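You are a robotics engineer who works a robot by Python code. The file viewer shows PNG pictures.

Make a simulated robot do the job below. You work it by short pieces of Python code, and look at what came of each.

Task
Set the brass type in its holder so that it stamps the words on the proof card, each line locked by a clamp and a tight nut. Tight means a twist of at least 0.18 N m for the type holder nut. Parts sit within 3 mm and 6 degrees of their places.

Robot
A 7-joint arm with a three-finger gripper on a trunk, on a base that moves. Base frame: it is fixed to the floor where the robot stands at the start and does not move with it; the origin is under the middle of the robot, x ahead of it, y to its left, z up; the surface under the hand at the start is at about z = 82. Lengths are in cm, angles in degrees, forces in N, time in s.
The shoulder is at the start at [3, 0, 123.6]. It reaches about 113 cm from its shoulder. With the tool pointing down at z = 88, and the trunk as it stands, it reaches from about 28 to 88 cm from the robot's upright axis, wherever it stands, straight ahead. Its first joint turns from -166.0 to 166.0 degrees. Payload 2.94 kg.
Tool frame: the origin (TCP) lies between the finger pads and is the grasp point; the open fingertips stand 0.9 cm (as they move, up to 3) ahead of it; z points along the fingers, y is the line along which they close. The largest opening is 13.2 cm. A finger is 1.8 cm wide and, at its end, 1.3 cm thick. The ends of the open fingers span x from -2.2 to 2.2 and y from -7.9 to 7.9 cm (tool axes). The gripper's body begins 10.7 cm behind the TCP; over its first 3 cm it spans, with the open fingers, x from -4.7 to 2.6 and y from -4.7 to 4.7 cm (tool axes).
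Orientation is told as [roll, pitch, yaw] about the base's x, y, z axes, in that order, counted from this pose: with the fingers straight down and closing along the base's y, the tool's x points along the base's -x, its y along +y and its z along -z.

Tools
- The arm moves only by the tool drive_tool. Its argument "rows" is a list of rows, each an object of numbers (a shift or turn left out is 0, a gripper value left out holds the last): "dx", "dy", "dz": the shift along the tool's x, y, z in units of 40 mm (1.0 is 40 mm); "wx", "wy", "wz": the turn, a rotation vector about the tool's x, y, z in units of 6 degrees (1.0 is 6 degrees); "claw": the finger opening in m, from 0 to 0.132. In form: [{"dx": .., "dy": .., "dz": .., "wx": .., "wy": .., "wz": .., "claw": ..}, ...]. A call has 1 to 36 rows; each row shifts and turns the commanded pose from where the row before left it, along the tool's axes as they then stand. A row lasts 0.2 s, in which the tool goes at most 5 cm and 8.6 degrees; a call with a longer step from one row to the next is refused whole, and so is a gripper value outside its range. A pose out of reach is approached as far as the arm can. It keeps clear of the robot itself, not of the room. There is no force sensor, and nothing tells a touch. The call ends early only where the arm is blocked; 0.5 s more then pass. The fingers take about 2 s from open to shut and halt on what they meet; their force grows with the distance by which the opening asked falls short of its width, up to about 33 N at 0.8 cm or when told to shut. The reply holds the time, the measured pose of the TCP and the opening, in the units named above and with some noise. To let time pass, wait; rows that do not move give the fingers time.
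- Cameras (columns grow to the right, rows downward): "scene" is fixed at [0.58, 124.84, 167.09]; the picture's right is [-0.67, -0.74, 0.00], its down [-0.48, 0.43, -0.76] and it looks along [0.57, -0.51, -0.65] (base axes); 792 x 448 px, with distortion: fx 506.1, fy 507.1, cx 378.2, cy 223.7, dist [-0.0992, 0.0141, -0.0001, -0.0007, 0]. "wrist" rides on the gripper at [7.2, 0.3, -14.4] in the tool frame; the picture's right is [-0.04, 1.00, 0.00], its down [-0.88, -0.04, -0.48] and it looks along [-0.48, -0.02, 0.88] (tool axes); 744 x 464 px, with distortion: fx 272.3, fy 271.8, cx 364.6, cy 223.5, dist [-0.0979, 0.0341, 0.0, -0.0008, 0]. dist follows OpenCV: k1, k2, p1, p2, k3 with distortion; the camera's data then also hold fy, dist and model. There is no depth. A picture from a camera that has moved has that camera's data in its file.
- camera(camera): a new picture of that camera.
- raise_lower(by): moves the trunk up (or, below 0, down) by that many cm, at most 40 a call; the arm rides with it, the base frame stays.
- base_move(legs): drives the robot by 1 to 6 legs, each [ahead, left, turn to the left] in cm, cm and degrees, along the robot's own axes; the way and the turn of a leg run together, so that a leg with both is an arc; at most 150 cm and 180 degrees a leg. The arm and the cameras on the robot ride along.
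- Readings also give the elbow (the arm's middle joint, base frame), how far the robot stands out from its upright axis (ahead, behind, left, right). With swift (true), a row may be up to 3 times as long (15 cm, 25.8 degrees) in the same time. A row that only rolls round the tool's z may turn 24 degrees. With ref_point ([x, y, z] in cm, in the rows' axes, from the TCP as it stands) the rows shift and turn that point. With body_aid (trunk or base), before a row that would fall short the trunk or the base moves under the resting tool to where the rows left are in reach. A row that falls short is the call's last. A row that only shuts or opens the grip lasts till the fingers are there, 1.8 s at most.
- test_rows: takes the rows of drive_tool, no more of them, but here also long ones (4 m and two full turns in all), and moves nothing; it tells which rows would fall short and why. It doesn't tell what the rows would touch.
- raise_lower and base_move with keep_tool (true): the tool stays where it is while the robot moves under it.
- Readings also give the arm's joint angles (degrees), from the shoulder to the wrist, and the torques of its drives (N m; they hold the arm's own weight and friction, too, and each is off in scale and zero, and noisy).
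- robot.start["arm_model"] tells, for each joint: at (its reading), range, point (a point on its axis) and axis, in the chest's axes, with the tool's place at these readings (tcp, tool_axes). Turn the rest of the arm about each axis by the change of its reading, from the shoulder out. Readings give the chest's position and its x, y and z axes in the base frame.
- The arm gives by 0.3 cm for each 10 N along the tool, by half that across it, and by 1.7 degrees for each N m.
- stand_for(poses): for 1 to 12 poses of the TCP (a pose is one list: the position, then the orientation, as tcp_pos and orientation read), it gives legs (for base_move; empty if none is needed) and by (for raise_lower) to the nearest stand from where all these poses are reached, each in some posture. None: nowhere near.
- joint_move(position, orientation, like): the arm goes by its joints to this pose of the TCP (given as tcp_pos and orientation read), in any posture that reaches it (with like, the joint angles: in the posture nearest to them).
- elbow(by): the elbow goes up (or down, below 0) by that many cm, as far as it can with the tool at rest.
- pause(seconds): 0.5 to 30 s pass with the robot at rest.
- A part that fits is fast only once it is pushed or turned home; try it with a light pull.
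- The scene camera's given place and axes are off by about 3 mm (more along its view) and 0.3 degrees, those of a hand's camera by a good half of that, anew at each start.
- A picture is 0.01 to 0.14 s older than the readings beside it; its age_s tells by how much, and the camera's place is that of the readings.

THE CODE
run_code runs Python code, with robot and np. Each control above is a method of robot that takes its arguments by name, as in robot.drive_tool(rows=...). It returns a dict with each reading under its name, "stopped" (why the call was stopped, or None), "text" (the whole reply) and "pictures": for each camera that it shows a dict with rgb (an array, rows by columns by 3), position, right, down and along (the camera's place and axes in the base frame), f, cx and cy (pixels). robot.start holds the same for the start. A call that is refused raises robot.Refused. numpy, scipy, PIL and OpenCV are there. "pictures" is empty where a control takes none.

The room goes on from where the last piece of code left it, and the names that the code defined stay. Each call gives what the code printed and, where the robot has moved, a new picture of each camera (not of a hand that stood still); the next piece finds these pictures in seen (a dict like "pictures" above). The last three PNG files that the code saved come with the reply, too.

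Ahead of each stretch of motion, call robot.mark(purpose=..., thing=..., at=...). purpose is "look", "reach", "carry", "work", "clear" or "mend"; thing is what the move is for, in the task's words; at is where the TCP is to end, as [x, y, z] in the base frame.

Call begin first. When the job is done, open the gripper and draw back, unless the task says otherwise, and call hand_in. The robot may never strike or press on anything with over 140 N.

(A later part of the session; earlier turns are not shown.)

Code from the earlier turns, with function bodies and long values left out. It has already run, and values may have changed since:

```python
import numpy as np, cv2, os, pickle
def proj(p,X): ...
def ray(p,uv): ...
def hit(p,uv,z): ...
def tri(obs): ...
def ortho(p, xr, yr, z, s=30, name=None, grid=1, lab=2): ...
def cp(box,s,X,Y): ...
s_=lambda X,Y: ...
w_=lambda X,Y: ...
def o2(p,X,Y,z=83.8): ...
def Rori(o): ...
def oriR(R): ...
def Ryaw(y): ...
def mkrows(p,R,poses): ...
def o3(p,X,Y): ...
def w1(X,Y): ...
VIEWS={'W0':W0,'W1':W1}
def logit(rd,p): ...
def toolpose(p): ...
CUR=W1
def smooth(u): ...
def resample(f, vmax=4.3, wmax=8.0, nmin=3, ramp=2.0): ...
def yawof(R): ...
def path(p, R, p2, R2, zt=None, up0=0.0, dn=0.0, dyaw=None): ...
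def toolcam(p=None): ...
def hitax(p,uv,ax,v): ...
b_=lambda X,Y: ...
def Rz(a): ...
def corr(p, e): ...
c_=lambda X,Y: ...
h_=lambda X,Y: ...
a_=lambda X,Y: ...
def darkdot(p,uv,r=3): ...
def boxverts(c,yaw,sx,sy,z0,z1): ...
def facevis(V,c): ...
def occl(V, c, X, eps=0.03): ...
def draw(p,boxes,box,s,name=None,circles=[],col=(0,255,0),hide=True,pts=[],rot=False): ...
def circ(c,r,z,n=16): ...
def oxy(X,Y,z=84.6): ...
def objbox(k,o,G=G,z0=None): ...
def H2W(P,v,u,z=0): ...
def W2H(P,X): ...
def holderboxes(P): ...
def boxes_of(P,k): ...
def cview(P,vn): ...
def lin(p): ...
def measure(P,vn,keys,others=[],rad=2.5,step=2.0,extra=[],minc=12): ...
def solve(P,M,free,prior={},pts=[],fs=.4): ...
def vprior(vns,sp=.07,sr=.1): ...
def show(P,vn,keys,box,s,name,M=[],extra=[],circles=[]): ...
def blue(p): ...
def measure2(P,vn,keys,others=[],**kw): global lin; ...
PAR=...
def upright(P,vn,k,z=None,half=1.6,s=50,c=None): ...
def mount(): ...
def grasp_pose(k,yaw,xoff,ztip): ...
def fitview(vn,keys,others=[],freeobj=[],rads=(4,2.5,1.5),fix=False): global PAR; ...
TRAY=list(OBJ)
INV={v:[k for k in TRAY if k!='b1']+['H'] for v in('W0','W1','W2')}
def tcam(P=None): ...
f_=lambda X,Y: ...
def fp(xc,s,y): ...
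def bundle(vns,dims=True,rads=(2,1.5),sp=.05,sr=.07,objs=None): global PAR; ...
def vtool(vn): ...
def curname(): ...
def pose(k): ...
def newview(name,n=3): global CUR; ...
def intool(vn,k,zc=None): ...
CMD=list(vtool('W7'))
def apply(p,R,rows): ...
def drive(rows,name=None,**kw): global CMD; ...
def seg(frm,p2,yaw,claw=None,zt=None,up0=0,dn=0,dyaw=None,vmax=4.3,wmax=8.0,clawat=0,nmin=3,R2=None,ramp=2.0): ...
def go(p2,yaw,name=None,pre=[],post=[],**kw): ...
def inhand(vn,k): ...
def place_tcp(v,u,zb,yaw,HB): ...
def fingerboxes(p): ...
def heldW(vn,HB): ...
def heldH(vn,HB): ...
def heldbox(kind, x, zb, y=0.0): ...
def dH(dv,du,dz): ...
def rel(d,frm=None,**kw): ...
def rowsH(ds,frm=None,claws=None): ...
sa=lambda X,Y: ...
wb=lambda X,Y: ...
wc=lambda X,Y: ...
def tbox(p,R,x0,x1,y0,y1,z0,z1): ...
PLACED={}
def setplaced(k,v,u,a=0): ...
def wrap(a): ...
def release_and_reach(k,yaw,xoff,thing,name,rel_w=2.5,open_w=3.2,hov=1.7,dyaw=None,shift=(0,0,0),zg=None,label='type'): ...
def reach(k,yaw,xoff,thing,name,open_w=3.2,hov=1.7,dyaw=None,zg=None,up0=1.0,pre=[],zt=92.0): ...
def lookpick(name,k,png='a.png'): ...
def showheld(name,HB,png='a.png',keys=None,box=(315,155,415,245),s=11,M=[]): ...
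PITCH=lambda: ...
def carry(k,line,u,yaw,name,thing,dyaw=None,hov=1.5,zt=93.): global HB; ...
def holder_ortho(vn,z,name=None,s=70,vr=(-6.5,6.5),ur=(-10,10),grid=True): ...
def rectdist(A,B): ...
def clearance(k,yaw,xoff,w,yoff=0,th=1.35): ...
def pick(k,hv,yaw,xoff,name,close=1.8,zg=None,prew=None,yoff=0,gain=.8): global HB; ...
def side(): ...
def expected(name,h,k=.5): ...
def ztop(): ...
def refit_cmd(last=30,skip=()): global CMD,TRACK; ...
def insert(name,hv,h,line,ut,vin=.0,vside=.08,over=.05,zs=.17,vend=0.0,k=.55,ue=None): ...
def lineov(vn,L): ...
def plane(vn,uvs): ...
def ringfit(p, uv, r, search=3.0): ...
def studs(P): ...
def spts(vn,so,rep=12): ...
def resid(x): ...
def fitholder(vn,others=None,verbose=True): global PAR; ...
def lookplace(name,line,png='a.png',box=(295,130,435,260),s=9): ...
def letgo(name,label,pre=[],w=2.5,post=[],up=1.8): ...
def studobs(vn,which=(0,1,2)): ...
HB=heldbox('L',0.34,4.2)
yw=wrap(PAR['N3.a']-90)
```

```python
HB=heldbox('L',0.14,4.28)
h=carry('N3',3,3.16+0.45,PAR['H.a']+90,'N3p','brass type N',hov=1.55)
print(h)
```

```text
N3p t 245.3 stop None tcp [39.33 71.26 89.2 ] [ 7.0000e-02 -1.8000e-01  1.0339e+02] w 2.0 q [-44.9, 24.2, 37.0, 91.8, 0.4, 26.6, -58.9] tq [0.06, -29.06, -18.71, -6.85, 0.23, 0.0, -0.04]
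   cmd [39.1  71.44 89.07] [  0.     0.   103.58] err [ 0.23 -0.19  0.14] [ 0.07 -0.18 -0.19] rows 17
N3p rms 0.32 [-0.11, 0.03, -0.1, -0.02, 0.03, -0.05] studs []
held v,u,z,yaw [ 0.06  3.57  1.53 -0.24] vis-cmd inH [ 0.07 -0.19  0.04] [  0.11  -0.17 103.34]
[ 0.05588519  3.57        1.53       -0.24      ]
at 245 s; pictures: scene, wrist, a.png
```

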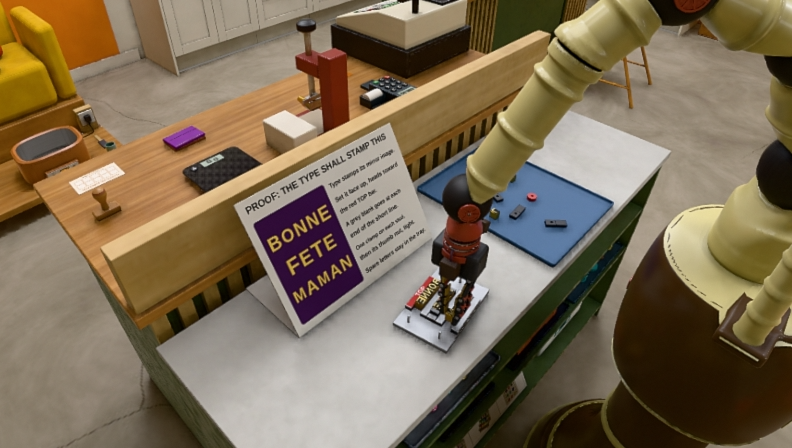

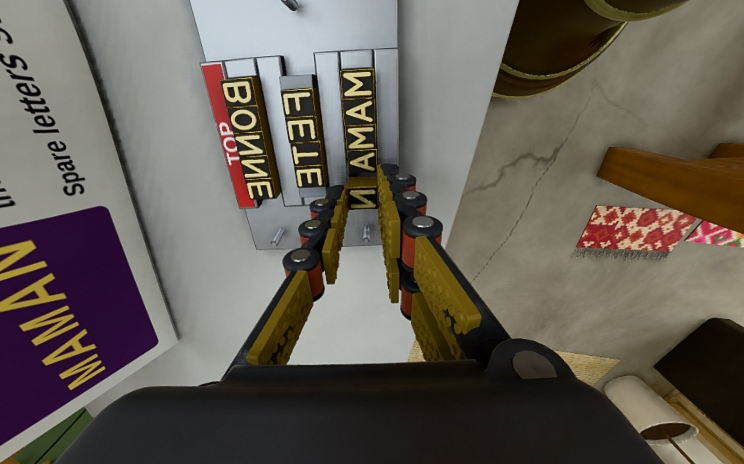

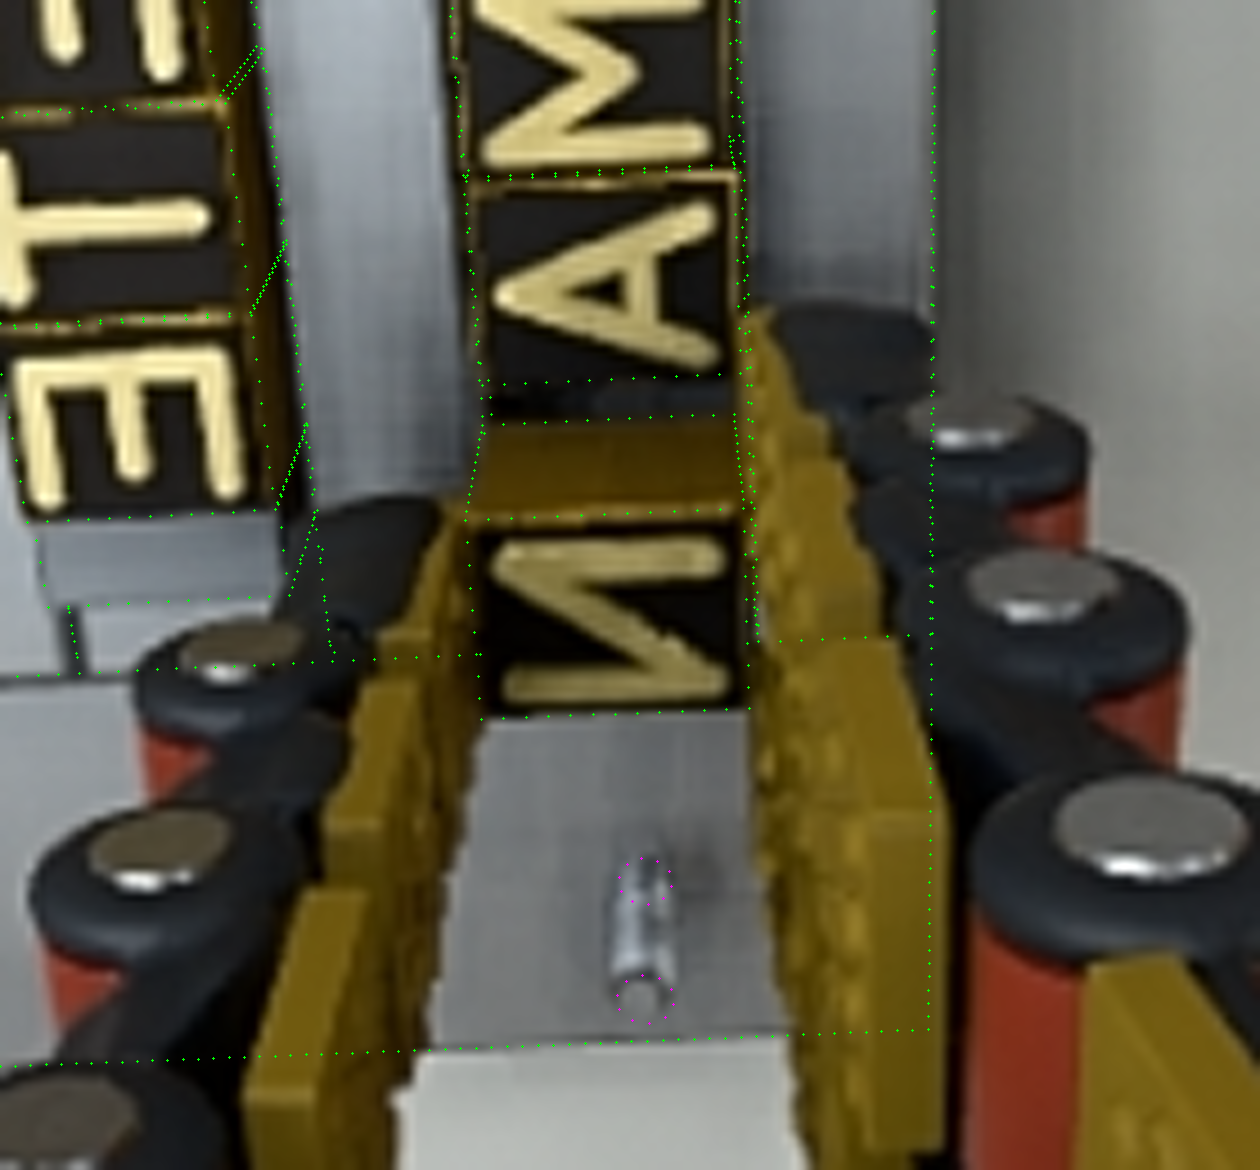

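```python
h=insert('N3s','N3p',h,3,3.16,vin=0.01,vside=.11,vend=-.02,over=.07,zs=.2)
print(h)
```

```text
expected now [0.02 3.6  1.54]
N3s t 247.2 stop None tcp [39.26 70.87 87.71] [ 4.0000e-02 -3.4000e-01  1.0335e+02] w 2.0 q [-44.5, 25.3, 37.8, 91.5, 0.6, 24.9, -59.5] tq [1.96, -28.31, -17.42, -5.24, -0.1, 0.66, 0.0]
   cmd [39.22 70.95 87.73] [  0.     0.   103.58] err [ 0.05 -0.08 -0.01] [ 0.04 -0.34 -0.23] rows 8
N3s rms 0.33 [0.01, 0.02, -0.06, -0.07, 0.01, -0.01] studs []
held v,u,z,yaw [ 0.03  3.17  0.07 -0.24] vis-cmd inH [ 0.04 -0.09 -0.08] [ 6.0000e-02 -2.8000e-01  1.0334e+02]
[ 0.02588519  3.17        0.07       -0.24      ]
at 247 s; pictures: scene, wrist, a.png
```

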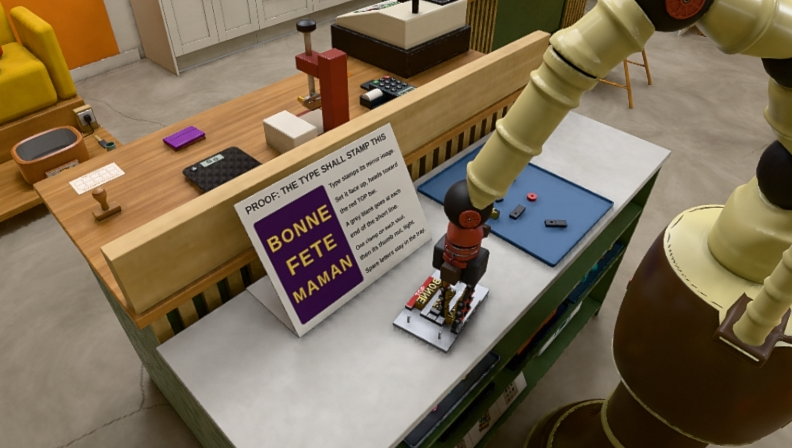

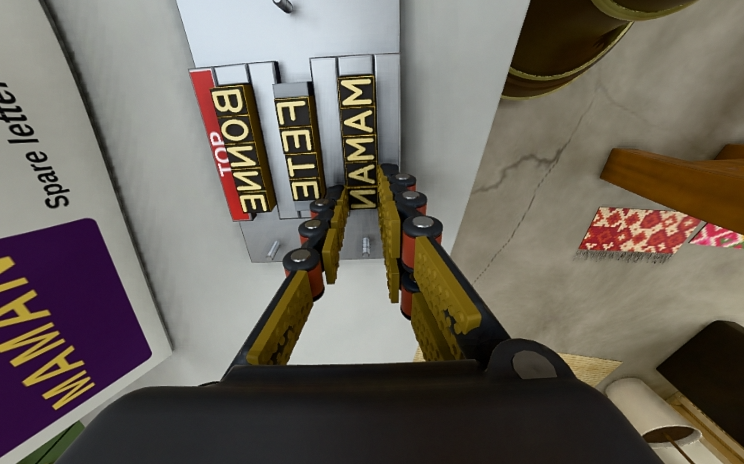

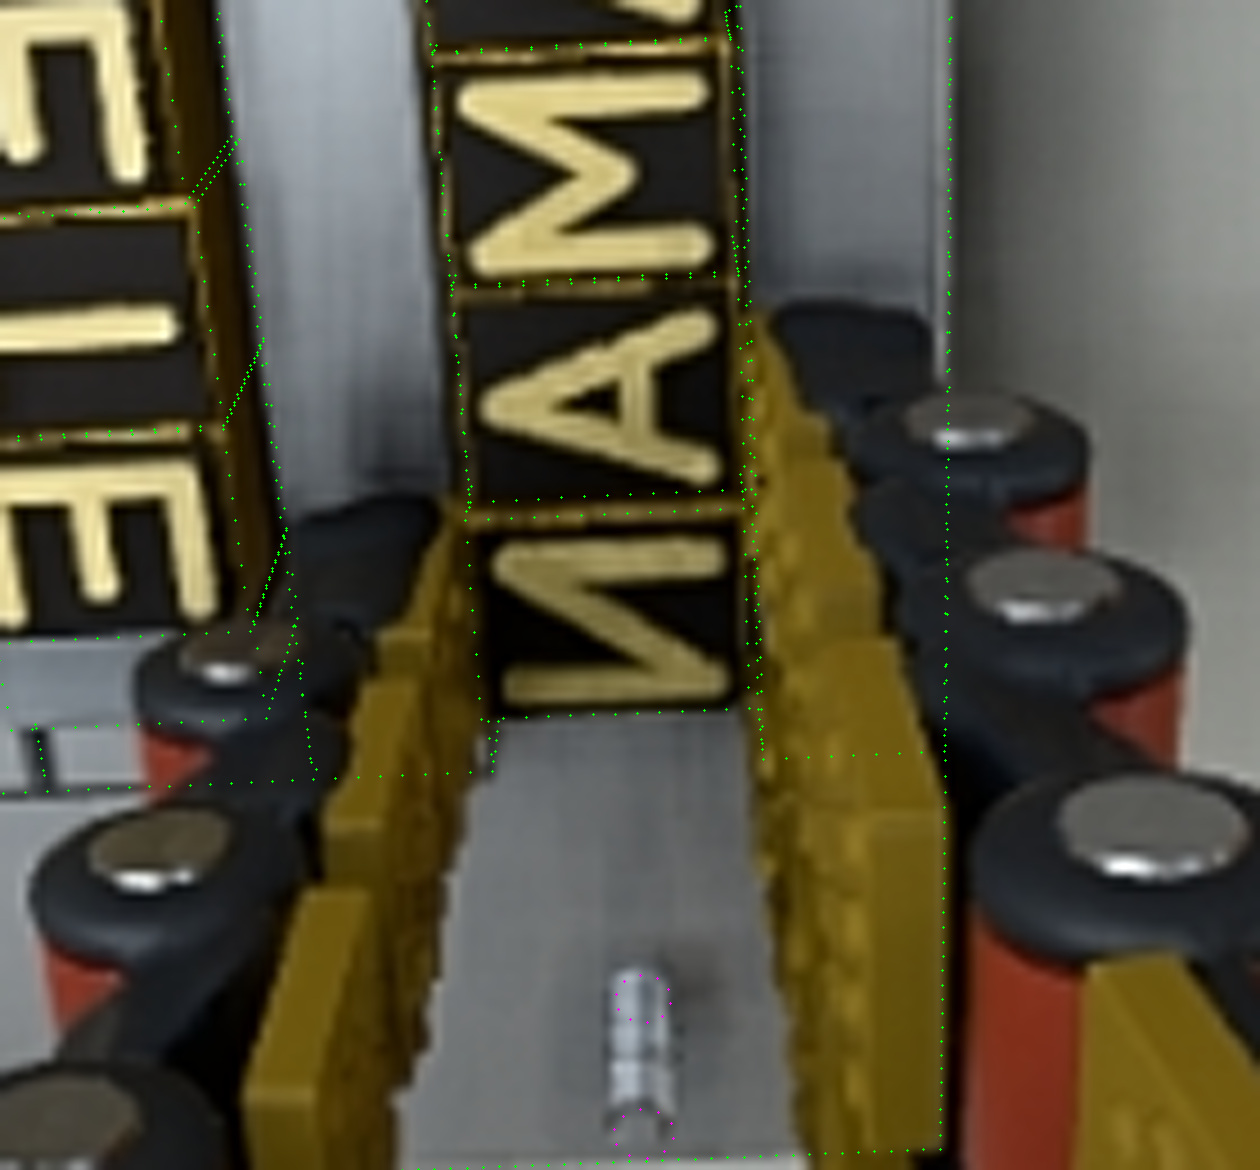

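```python
import cv2
from PIL import Image
print({k:round(PAR[k],3) for k in ['cl','cw','cz','zt','zp','wh','sh','lz']})
for k in ['c1','c2','c3']: print(k,pose(k))
def best_views(X,n=6,maxang=60):
    out=[]
    for vn in VIEWS:
        if vn=='T': continue
        try: p=cview(PAR,vn)
        except Exception: continue
        uv=proj(p,np.array([X]))[0]
        d=np.array(X)-np.array(p['position'])
        if d@np.array(p['along'])<=0: continue
        if not(30<uv[0]<714 and 30<uv[1]<330): continue
        if 225<uv[0]<505 and uv[1]>150: continue
        out.append((round(float(np.linalg.norm(d)),1),vn,np.round(uv).astype(int).tolist(),round(float(np.degrees(np.arccos(-d[2]/np.linalg.norm(d)))))))
    out.sort()
    return out[:n]
for k in ['c1','c2','c3']:
    x,y,a=pose(k)
    print(k,best_views([x,y,83.5],12))
```

```text
{'cl': 5.326, 'cw': 1.976, 'cz': 0.952, 'zt': 82.551, 'zp': 83.068, 'wh': 0.944, 'sh': 2.097, 'lz': 2.096}
c1 [51.73, 30.94, -81.56]
c2 [42.35, 27.26, -135.35]
c3 [60.3, 29.54, -17.98]
c1 [(20.6, 'N3g', [223, 161], 32), (24.2, 'Tg', [116, 128], 43), (24.6, 'M2g', [75, 64], 44), (25.4, 'Th', [135, 128], 41), (25.5, 'N2g', [646, 124], 46), (25.7, 'Fg', [594, 208], 47), (25.8, 'M2h', [103, 69], 42), (26.1, 'N1h', [652, 32], 42), (26.4, 'N2h', [626, 121], 44), (26.9, 'Fh', [577, 197], 44), (28.4, 'Og', [621, 226], 52), (29.7, 'Oh', [605, 219], 50)]
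c2 [(18.2, 'E1g', [430, 119], 14), (18.3, 'W6', [286, 114], 17), (18.4, 'W7', [283, 113], 17), (19.6, 'Fg', [495, 136], 27), (19.8, 'E1h', [427, 121], 14), (20.1, 'W4', [270, 96], 19), (20.1, 'W5', [270, 95], 19), (21.2, 'Fh', [484, 129], 24), (22.7, 'W3', [198, 42], 29), (26.9, 'M1g', [544, 264], 49), (27.6, 'M1h', [534, 251], 46), (31.3, 'Tg', [51, 212], 56)]
c3 [(19.4, 'Tg', [239, 107], 24), (20.8, 'Th', [249, 107], 22), (21.2, 'M2g', [206, 161], 34), (21.7, 'Bg', [580, 80], 36), (22.6, 'M2h', [219, 156], 31), (23.1, 'Bh', [562, 80], 34), (24.1, 'Og', [513, 249], 44), (28.2, 'N2g', [604, 237], 51), (28.6, 'N1g', [688, 161], 52), (29.1, 'N2h', [592, 229], 49), (29.7, 'N1h', [665, 152], 50), (31.7, 'Fg', [605, 285], 56)]
at 247 s; pictures: none, as the robot has not moved
```

```python
def rect(p,c,a,z,hx=3.2,hy=1.6,s=100):
    xs=(np.arange(int(2*hx*s))+.5)/s-hx; ys=(np.arange(int(2*hy*s))+.5)/s-hy
    X,Y=np.meshgrid(xs,-ys)
    ca,sa=np.cos(np.radians(a)),np.sin(np.radians(a))
    W=np.stack([c[0]+ca*X-sa*Y,c[1]+sa*X+ca*Y,np.full_like(X,z)],-1).reshape(-1,3)
    uv=proj(p,W).reshape(X.shape+(2,)).astype(np.float32)
    return cv2.remap(np.asarray(p['rgb']).astype(np.uint8),uv[...,0],uv[...,1],cv2.INTER_CUBIC)
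def gam(im,g=0.55): return (255*(im/255.)**g).astype(np.uint8)
tiles=[]
for k,vn in [('c2','E1g'),('c2','W6'),('c2','W7'),('c2','Fg'),('c3','Tg'),('c3','M2g'),('c1','N3g'),('c1','M2g')]:
    x,y,a=pose(k)
    im=gam(rect(cview(PAR,vn),(x,y),a,PAR['zt']+PAR['cz'])).copy()
    for xx in np.arange(-3,3.01,.5):
        for yy in [-1,0,1]:
            cv2.circle(im,(int((xx+3.2)*100),int((1.6-yy)*100)),1,(0,255,0),-1)
    cv2.putText(im,k+vn,(5,15),0,.5,(255,255,0))
    tiles.append(im)
Image.fromarray(np.vstack([np.hstack(tiles[i:i+2]) for i in range(0,8,2)])).save('a.png')
```

```text
at 247 s; pictures: a.png
```

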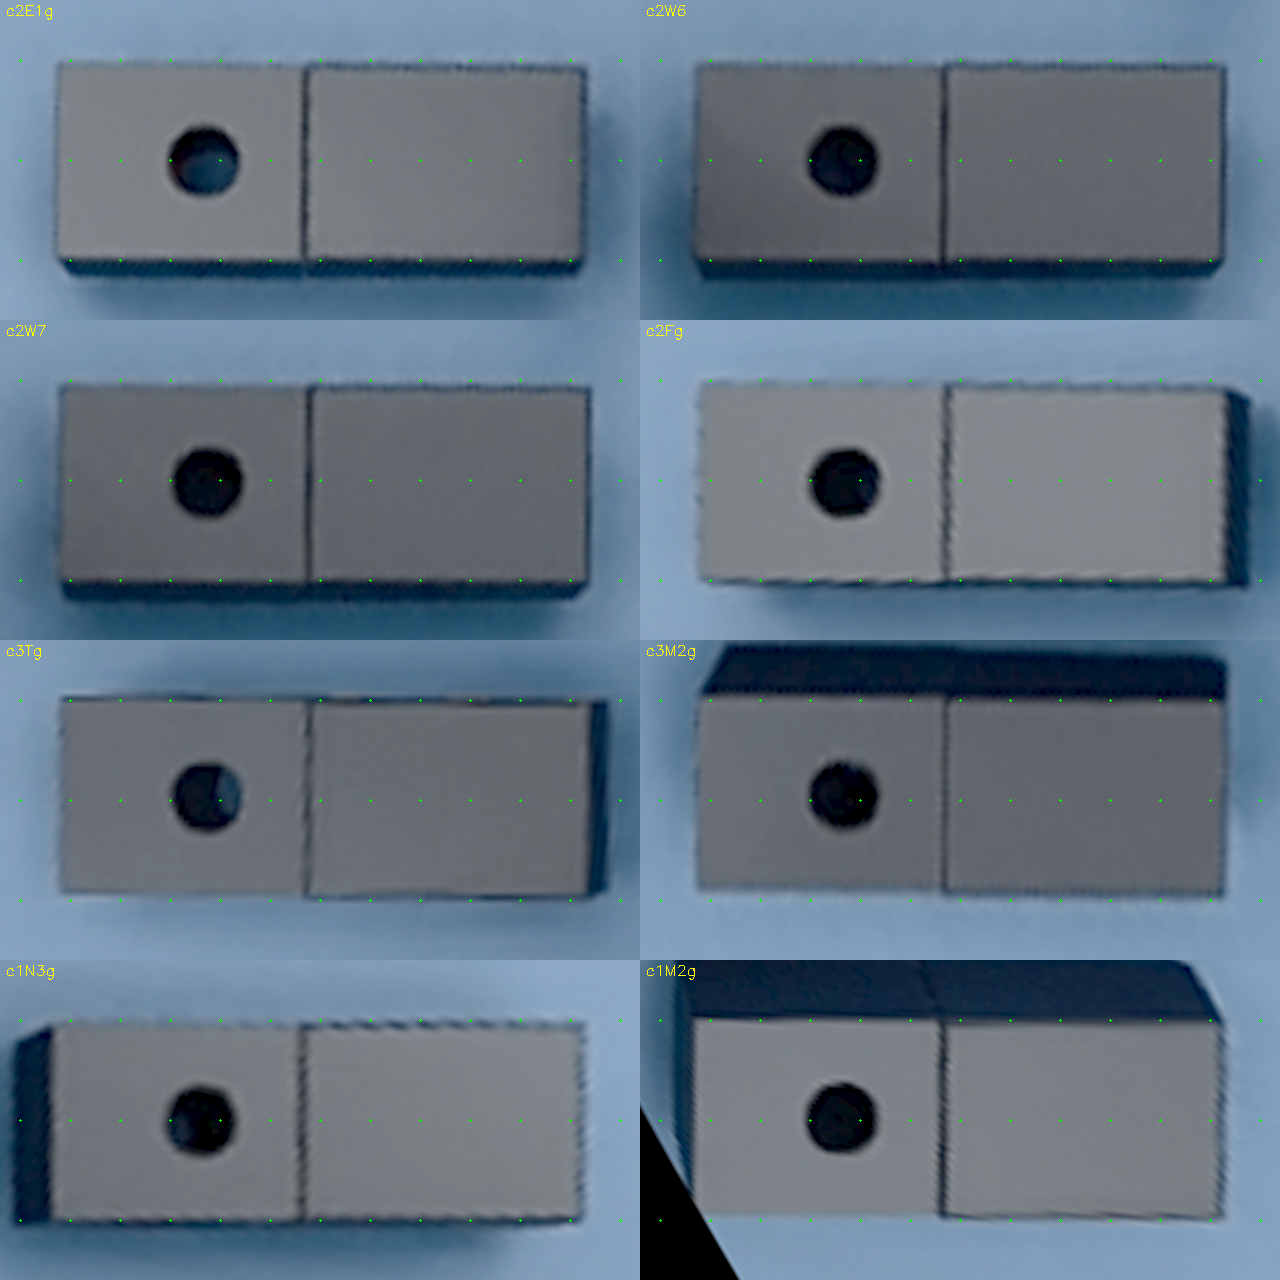

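```python
HOLE=-1.16
print([ (j.get('range')) for j in robot.start['arm_model']['joints']] if isinstance(robot.start['arm_model'],dict) and 'joints' in robot.start['arm_model'] else robot.start['arm_model'])
import dis
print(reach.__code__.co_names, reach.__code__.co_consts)
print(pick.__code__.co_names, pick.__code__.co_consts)
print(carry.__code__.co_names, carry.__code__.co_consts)
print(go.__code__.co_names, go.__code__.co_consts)
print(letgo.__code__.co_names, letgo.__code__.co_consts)
print(type(CMD),CMD, type(CUR), CUR if not isinstance(CUR,dict) else CUR.keys())
yw=wrap(PAR['c1.a']+180)
gp=grasp_pose('c1',yw,1.36,0.25); print(yw,gp)
print(clearance('c1',yw,1.36,2.9))
```

```text
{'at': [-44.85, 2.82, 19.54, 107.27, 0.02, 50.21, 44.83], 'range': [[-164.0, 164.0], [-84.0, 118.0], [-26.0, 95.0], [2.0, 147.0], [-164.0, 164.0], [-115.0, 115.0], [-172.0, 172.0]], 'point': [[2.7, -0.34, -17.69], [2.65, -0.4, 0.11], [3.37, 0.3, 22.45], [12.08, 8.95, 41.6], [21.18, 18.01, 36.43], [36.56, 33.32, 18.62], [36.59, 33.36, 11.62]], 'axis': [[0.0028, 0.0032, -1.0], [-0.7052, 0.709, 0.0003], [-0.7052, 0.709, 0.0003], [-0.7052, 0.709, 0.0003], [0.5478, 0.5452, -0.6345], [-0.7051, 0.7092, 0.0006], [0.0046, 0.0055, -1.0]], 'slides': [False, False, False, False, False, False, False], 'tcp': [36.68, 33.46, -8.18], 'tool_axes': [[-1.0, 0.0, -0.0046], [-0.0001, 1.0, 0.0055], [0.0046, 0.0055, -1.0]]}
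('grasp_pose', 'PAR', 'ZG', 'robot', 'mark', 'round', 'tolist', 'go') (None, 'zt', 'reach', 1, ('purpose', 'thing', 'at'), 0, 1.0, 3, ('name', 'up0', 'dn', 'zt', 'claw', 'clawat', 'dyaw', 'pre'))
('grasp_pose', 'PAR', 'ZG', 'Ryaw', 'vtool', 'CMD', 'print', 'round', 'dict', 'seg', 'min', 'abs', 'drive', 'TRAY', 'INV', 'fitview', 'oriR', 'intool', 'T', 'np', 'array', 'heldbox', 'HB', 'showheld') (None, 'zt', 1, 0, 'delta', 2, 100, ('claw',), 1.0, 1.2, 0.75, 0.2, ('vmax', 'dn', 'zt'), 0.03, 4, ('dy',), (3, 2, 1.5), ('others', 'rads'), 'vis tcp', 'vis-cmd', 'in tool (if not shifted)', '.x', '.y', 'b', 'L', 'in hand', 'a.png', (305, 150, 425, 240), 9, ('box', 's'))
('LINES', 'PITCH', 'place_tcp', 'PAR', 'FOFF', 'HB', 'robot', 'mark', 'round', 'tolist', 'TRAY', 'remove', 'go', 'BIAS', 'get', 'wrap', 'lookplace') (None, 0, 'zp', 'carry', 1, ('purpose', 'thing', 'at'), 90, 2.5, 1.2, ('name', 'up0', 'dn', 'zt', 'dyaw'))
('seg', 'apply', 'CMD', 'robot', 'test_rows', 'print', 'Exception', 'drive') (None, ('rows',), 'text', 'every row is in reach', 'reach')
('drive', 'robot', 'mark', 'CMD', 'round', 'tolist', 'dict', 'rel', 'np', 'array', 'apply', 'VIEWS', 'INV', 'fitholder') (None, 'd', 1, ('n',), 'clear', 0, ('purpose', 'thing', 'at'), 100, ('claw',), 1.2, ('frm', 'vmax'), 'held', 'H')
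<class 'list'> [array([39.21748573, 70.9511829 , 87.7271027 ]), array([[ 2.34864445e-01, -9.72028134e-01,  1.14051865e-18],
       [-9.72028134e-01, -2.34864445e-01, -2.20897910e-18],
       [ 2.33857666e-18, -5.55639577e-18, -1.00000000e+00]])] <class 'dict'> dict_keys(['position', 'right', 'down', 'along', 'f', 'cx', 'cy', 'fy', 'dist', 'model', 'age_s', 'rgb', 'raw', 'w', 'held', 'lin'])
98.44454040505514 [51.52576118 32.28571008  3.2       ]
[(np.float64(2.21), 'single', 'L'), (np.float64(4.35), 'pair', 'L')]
at 247 s; pictures: none, as the robot has not moved
```

```python
setplaced('N3',-PITCH(),3.17)
letgo('N3r','brass type N',pre=rowsH([(-0.02,0.0,-0.07)]),w=2.4)
yw=wrap(PAR['c1.a']+180)
reach('c1',yw,1.36,'clamp','c1h',open_w=2.9,zg=0.25,hov=1.7)
lookpick('c1h','c1')
```

```text
N3rd t 247.8 stop None tcp [39.28 70.87 87.69] [ 8.0000e-02 -3.9000e-01  1.0332e+02] w 2.0 q [-44.4, 26.6, 35.3, 93.2, 0.8, 24.3, -59.7] tq [0.69, -27.21, -16.36, -4.86, -0.09, 0.69, 0.03]
   cmd [39.2  70.95 87.66] [  0.     0.   103.58] err [ 0.08 -0.08  0.03] [ 0.08 -0.39 -0.27] rows 1
N3r t 249.7 stop None tcp [39.24 70.75 89.39] [-3.0000e-02  1.7000e-01  1.0332e+02] w 2.43 q [-44.5, 25.0, 34.7, 94.0, -0.2, 26.0, -58.7] tq [0.19, -28.55, -17.92, -6.69, 0.13, 0.01, 0.02]
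   cmd [39.2  70.95 89.46] [  0.     0.   103.58] err [ 0.05 -0.2  -0.07] [-0.03  0.17 -0.26] rows 5
N3r rms 0.33 [0.08, 0.01, -0.08, -0.05, -0.01, 0.02] studs []
c1h t 252.9 stop None tcp [51.51 32.   87.63] [ 3.000e-02 -1.600e-01  9.821e+01] w 2.88 q [1.6, 23.6, 37.8, 96.7, 0.4, 21.8, -100.3] tq [0.18, -26.56, -17.69, -6.2, 0.27, 0.01, -0.09]
   cmd [51.53 32.29 87.45] [ 0.    0.   98.44] err [-0.01 -0.28  0.18] [ 0.03 -0.16 -0.24] rows 13
c1h rms 0.26 305.0 {'c1h/0': -0.07, 'c1h/1': -0.03, 'c1h/2': -0.14, 'c1h/3': -0.02, 'c1h/4': 0.06, 'c1h/5': 0.03}
c1h rms 0.37 88.0 {'c1.x': 51.72, 'c1.y': 30.98, 'c1.a': -81.64}
vis tcp [51.42 31.97 87.49] [ 9.000e-02 -1.400e-01  9.824e+01] vis-cmd [-0.1  -0.32  0.04] in tool (array([ 1.03, -0.16,  3.99]), np.float64(-90.1))
at 253 s; pictures: scene, wrist, a.png
```

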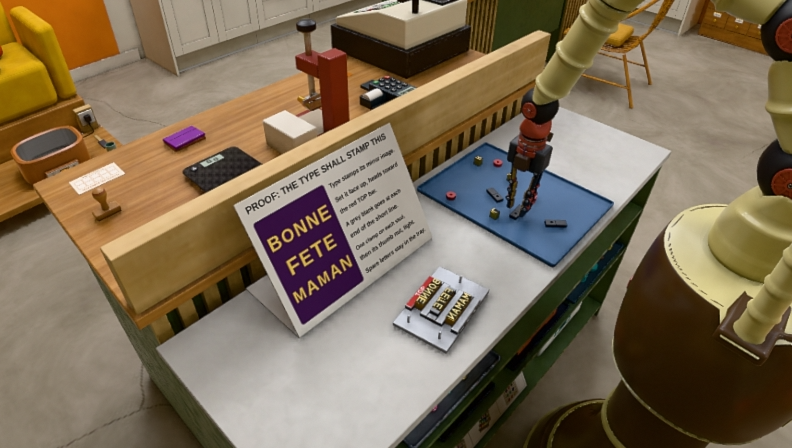

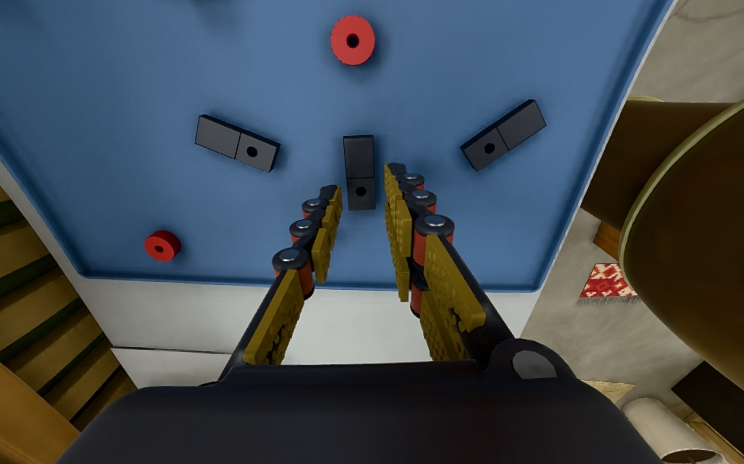

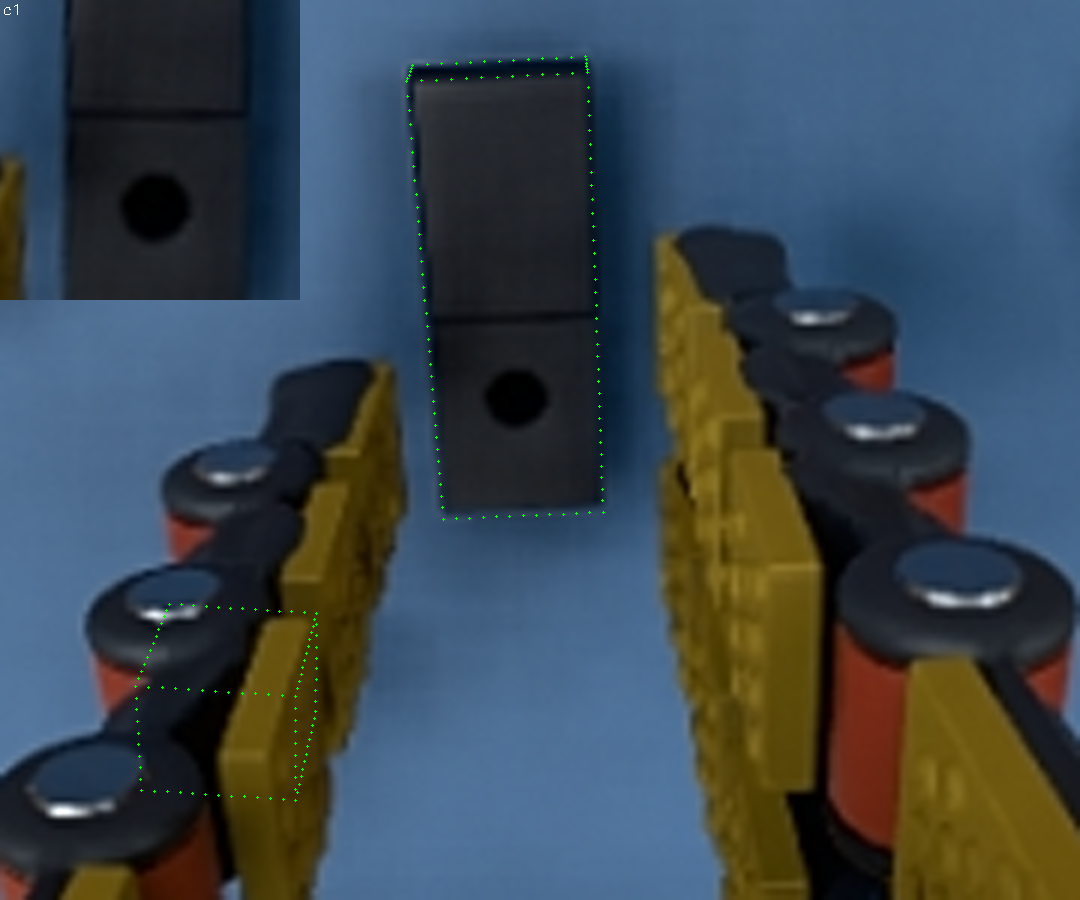

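```python
def toolrel(d,**kw):
    return rel(CMD[1]@np.array(d,float),**kw)
def pickc(k,hv,name,xc=1.36,zb=3.2,close=1.72,gx=0.9,gy=0.7):
    (x,y,z),ang=intool(hv,k)
    z=z+PAR['cz']
    yw=wrap(PAR[k+'.a']+180)
    d=CMD[1]@np.array([(x-xc)*gx,y*gy,z-zb])
    p2=CMD[0]+d
    robot.mark(purpose='reach',thing='clamp',at=np.round(p2,1).tolist())
    rows=seg(CMD,p2,yw,vmax=1.0)
    rows.append({'claw':close/100})
    drive(rows,name)
    INV[name]=list(TRAY) if isinstance(INV,dict) else None
    return rows
print(type(INV), list(INV.items())[-2:])
print(seg(CMD,CMD[0]+np.array([0,.3,-1.7]),98.4,vmax=1.0))
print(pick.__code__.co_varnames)
dis.dis(pick) if False else None
```

```text
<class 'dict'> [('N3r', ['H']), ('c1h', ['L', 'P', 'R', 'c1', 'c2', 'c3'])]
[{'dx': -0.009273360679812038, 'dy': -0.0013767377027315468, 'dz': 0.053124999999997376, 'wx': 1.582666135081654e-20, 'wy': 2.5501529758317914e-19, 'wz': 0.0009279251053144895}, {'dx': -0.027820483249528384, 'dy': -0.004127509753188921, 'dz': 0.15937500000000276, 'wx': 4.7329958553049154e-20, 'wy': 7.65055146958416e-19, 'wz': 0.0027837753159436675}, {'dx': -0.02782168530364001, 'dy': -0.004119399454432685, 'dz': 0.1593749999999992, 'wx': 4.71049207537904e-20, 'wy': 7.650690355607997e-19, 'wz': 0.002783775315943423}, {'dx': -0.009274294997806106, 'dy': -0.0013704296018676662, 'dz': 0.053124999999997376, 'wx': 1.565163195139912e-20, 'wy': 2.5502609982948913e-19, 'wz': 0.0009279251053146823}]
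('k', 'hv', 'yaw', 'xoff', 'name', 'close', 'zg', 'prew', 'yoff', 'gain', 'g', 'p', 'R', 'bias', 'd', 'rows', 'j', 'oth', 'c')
at 253 s; pictures: none, as the robot has not moved
```

```python
pickc('c1','c1h','c1g')
fitview('c1g',['c2','c3'],others=['c1','L'],rads=(3,2,1.5))
print('in tool if not shifted',intool('c1g','c1'))
tc=tcam(); print({k:np.round(v,3) if not isinstance(v,str) else v for k,v in tc.items() if k in('position','right','down','along','f','cx','cy')})
def tview(vn):
    t=dict(tcam()); t['rgb']=VIEWS[vn]['rgb']; t['lin']=VIEWS[vn].get('lin'); return t
print(VIEWS['c1g'].keys(), VIEWS['c1g']['rgb'].dtype, np.asarray(VIEWS['c1g']['lin']).shape)
zt_=intool('c1g','c1')[0][2]
im=gam(rect(tview('c1g'),(1.3,0),0,zt_,hx=3.5,hy=1.6,s=150),.5).copy()
for xx in np.arange(-2,4.8,.5):
    for yy in [-1,0,1]:
        cv2.circle(im,(int((xx-1.3+3.5)*150),int((1.6-yy)*150)),1,(0,255,0),-1)
Image.fromarray(im).save('a.png')
```

```text
c1g t 255.0 stop None tcp [51.5  32.3  85.66] [1.200e-01 8.000e-02 9.829e+01] w 2.01 q [1.2, 25.5, 38.5, 95.5, 0.0, 20.3, -99.5] tq [-0.02, -27.18, -17.38, -5.75, 0.08, 0.1, 0.04]
   cmd [51.59 32.6  85.71] [ 0.    0.   98.36] err [-0.09 -0.29 -0.05] [ 0.12  0.08 -0.07] rows 5
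c1g rms 0.28 343.0 {'c1g/0': -0.0, 'c1g/1': 0.01, 'c1g/2': 0.0, 'c1g/3': 0.02, 'c1g/4': -0.0, 'c1g/5': 0.01}
in tool if not shifted (array([ 1.35, -0.03,  2.16]), np.float64(-90.1))
{'position': array([  7.093,   0.546, -14.201]), 'right': array([-0.046,  0.999,  0.004]), 'down': array([-0.879, -0.039, -0.476]), 'along': array([-0.475, -0.026,  0.879]), 'f': np.float64(272.3), 'cx': np.float64(364.6), 'cy': np.float64(223.5)}
dict_keys(['position', 'right', 'down', 'along', 'f', 'cx', 'cy', 'fy', 'dist', 'model', 'age_s', 'rgb', 'raw', 'w', 'lin']) uint8 (464, 744, 3)
at 255 s; pictures: scene, wrist, a.png
```

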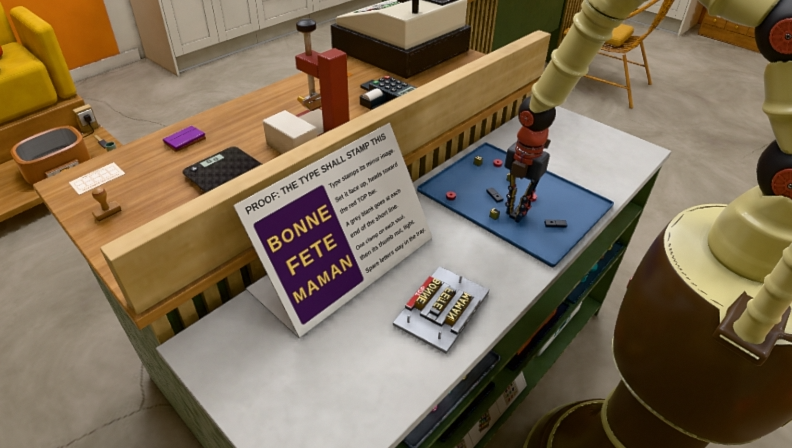

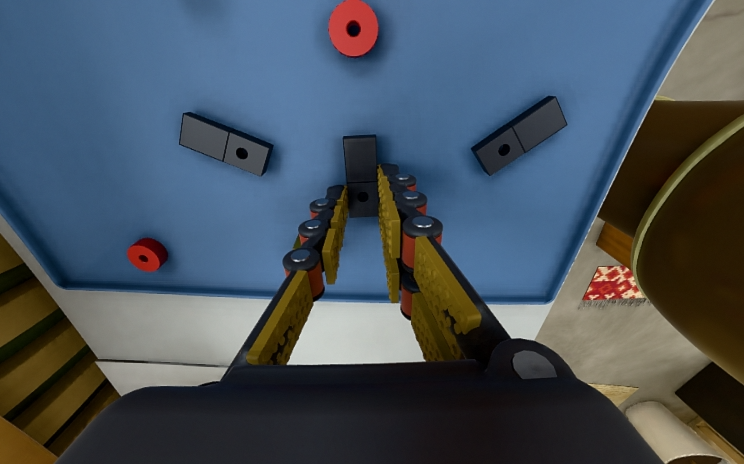

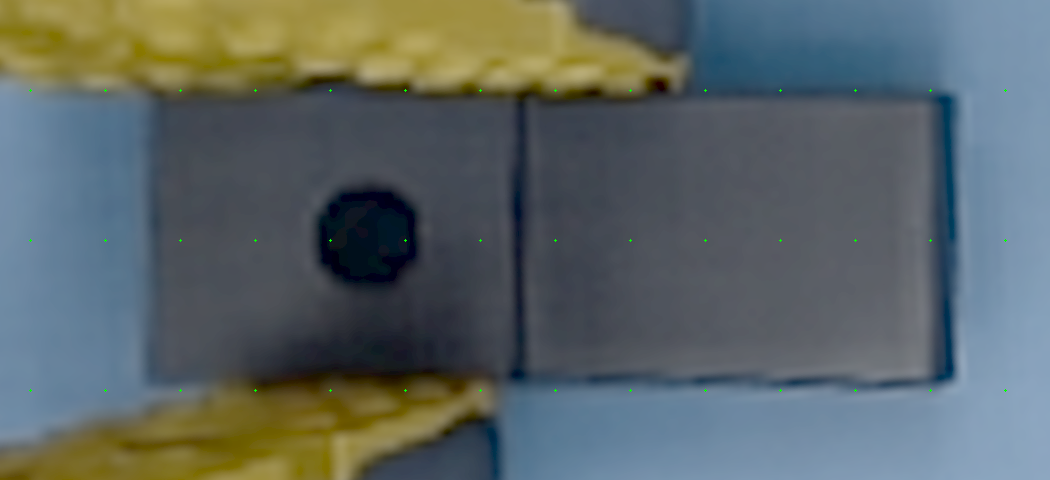

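```python
from scipy import ndimage, optimize
def lum(vn):
    return np.asarray(VIEWS[vn]['lin'],float).mean(-1)
def samp(img,uv): return ndimage.map_coordinates(img,[uv[:,1],uv[:,0]],order=3,mode='nearest')
def holefit(vn,c0,z,r0=0.36,p=None,sign=1,img=None,rr=0.2):
    p=p or tcam(); img=lum(vn) if img is None else img
    c=np.array(c0,float); r=r0
    for it in range(3):
        pts=[]
        for th in np.linspace(0,2*np.pi,36,endpoint=False):
            e=np.array([np.cos(th),np.sin(th)]); rs=np.linspace(r-rr,r+rr,41)
            X=np.c_[c[0]+rs*e[0],c[1]+rs*e[1],np.full(41,z)]
            f=samp(img,proj(p,X)); g=np.gradient(ndimage.gaussian_filter1d(f,1.5))*sign
            i=np.argmax(g[2:-2])+2
            w=np.clip(g[max(0,i-6):i+7],0,None)**2; rm=(w*rs[max(0,i-6):i+7]).sum()/max(w.sum(),1e-12)
            pts.append(c+rm*e)
        pts=np.array(pts)
        s=optimize.least_squares(lambda q:np.hypot(*(pts-q[:2]).T)-q[2],[c[0],c[1],r],loss='soft_l1',f_scale=0.02)
        c=s.x[:2]; r=s.x[2]
    return c,r,float(np.sqrt(np.mean(s.fun**2)))
print(holefit('c1g',(0.25,0.03),2.16))
ZCT=2.18
c_,r_,_=holefit('c1g',(0.25,0.03),ZCT)
HC=np.array([c_[0],c_[1],ZCT+PAR['cz']+0.03])
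def clampbox(HC):
    x0,x1=HC[0]-1.48,HC[0]+3.82; w=0.99; zb=HC[2]; zt=zb-0.98
    return np.array([[x0,-w,zb],[x0,w,zb],[x1,w,zb],[x1,-w,zb],[x0,-w,zt],[x0,w,zt],[x1,w,zt],[x1,-w,zt]])+np.array([0,HC[1],0])
HB=clampbox(HC)
ST=studs(PAR); print(ST)
def studtop(i):
    s=np.array(studs(PAR)[i],float).copy(); s[2]=PAR['zp']+PAR['sh']; return s
def tcp_for(Xw,yaw,pt): return np.array(Xw)-Ryaw(yaw)@np.array(pt)
print(Ryaw(103.58), tcp_for(studtop(2)+[0,0,.65],PAR['H.a']+90,HC))
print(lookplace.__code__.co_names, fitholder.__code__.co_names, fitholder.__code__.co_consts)
```

```text
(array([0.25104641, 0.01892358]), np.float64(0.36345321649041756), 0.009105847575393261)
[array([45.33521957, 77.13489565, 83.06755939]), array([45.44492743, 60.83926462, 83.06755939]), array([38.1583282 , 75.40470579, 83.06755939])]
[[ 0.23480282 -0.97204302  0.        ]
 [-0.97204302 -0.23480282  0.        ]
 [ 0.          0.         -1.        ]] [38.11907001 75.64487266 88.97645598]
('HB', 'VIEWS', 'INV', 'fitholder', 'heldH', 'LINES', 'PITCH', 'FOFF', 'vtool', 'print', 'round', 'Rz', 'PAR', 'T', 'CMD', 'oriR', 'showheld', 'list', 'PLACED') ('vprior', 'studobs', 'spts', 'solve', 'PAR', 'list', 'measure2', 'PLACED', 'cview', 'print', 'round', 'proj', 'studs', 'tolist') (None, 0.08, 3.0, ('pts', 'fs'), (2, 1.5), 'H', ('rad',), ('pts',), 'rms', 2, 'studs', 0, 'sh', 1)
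at 255 s; pictures: none, as the robot has not moved
```

```python
def overstud(vn,i,pt):
    p,R=vtool(vn)
    X=p+R@np.array(pt)
    return Rz(PAR['H.a']).T@(X-studtop(i))
def lookclamp(name,i,refit=True,png='a.png'):
    global HC,HB
    if refit:
        c,r,e=holefit(name,HC[:2],ZCT); print('hole',np.round(c,3),round(r,3),round(e,3))
        if e<0.03: HC=np.array([c[0],c[1],HC[2]]); HB=clampbox(HC)
    VIEWS[name]['held']=HB; INV[name]=['H']
    fitholder(name)
    d=overstud(name,i,HC); p,R=vtool(name)
    print('hole-stud (v,u,z)',np.round(d,3),'vis-cmd inH',np.round(Rz(PAR['H.a']).T@(p-CMD[0]),2),np.round(oriR(R),2))
    pv=cview(PAR,name); s=studtop(i)
    Xh=p+R@HC; Xt=p+R@np.array([HC[0],HC[1],ZCT])
    box=(322,125,402,235); S=10
    im=Image.fromarray(gam(np.asarray(pv['rgb']),.6)[box[1]:box[3],box[0]:box[2]]).resize(((box[2]-box[0])*S,(box[3]-box[1])*S),Image.BICUBIC)
    im=np.array(im)
    def ring(c,r,col,n=24):
        th=np.linspace(0,2*np.pi,n,endpoint=False)
        for q in proj(pv,np.c_[c[0]+r*np.cos(th),c[1]+r*np.sin(th),np.full(n,c[2])]):
            cv2.circle(im,(int((q[0]-box[0]+.5)*S),int((q[1]-box[1]+.5)*S)),1,col,-1)
    raw=im.copy()
    ring(s,.28,(255,0,255)); ring(Xh,.36,(255,255,0)); ring(Xt,.36,(0,255,0))
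    Image.fromarray(np.hstack([im,raw])).save(png)
    return d
def carryclamp(k,i,yaw,name,dyaw=None,hov=.65,bias=(0.05,-0.14,0)):
    p2=tcp_for(studtop(i)+[0,0,hov],yaw,HC)-Rz(PAR['H.a'])@np.array(bias)
    robot.mark(purpose='carry',thing='clamp',at=np.round(p2-[0,0,hov+2],1).tolist())
    if k in TRAY: TRAY.remove(k)
    go(p2,yaw,name=name,up0=2.5,dn=1.2,zt=93.0,dyaw=dyaw)
    return lookclamp(name,i)
d=carryclamp('c1',2,PAR['H.a']+90,'c1p')
```

```text
c1p t 258.4 stop None tcp [38.13 75.64 88.91] [2.9000e-01 9.0000e-02 1.0328e+02] w 2.01 q [-48.9, 27.9, 34.5, 88.9, 0.2, 28.6, -54.7] tq [-0.2, -29.33, -18.81, -7.48, 0.26, 0.01, -0.01]
   cmd [38.04 75.77 88.98] [  0.     0.   103.58] err [ 0.09 -0.13 -0.07] [ 0.29  0.09 -0.31] rows 14
Traceback (most recent call last):
  File "code104", line 32, in carryclamp
    return lookclamp(name,i)
  File "code104", line 8, in lookclamp
    c,r,e=holefit(name,HC[:2],ZCT); print('hole',np.round(c,3),round(r,3),round(e,3))
          ~~~~~~~^^^^^^^^^^^^^^^^^
  File "code103", line 6, in holefit
    p=p or tcam(); img=lum(vn) if img is None else img
                       ~~~^^^^
  File "code103", line 3, in lum
    return np.asarray(VIEWS[vn]['lin'],float).mean(-1)
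                      ~~~~~~~~~^^^^^^^
KeyError: 'lin'
at 258 s; pictures: scene, wrist
```

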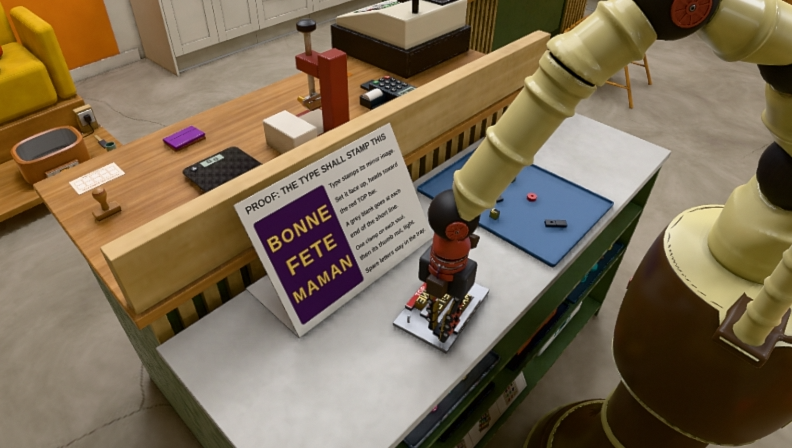

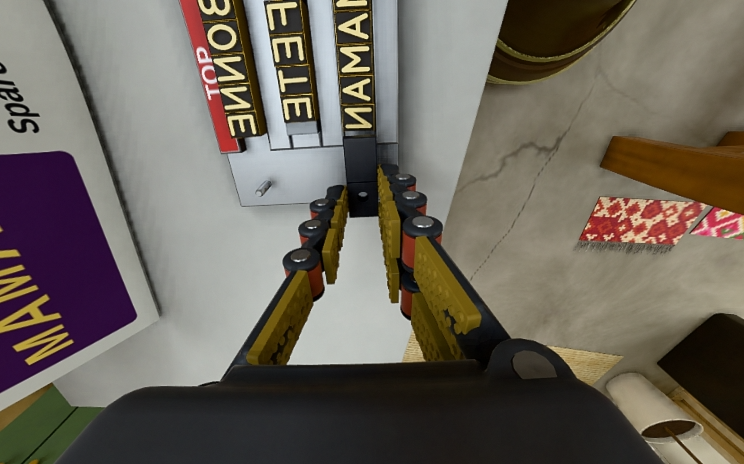

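```python
def lum(vn):
    return ((np.asarray(VIEWS[vn]['rgb'],float)/255.)**2.2).mean(-1)
d=lookclamp('c1p',2,refit=False)
print(holefit('c1p',HC[:2],ZCT))
def heldrect(vn,png='b.png',z=None):
    im=gam(rect(tview(vn),(1.3,0),0,ZCT if z is None else z,hx=3.5,hy=1.6,s=150),.6).copy()
    for xx in np.arange(-2,4.8,.5):
        for yy in [-1,0,1]:
            cv2.circle(im,(int((xx-1.3+3.5)*150),int((1.6-yy)*150)),1,(0,255,0),-1)
    return im
Image.fromarray(np.vstack([heldrect('c1g'),heldrect('c1p')])).save('b.png')
showheld('c1p',HB,png='c.png',keys=['H']+list(PLACED),box=(235,75,405,225),s=7)
```

```text
c1p rms 0.3 [-0.01, 0.05, -0.07, 0.04, 0.04, 0.03] studs []
hole-stud (v,u,z) [-0.019  0.049  0.513] vis-cmd inH [ 0.05 -0.09 -0.14] [3.200e-01 4.000e-02 1.033e+02]
(array([0.13864536, 0.06365843]), np.float64(0.2705628748927332), 0.06048382941547554)
at 258 s; pictures: a.png, b.png, c.png
```

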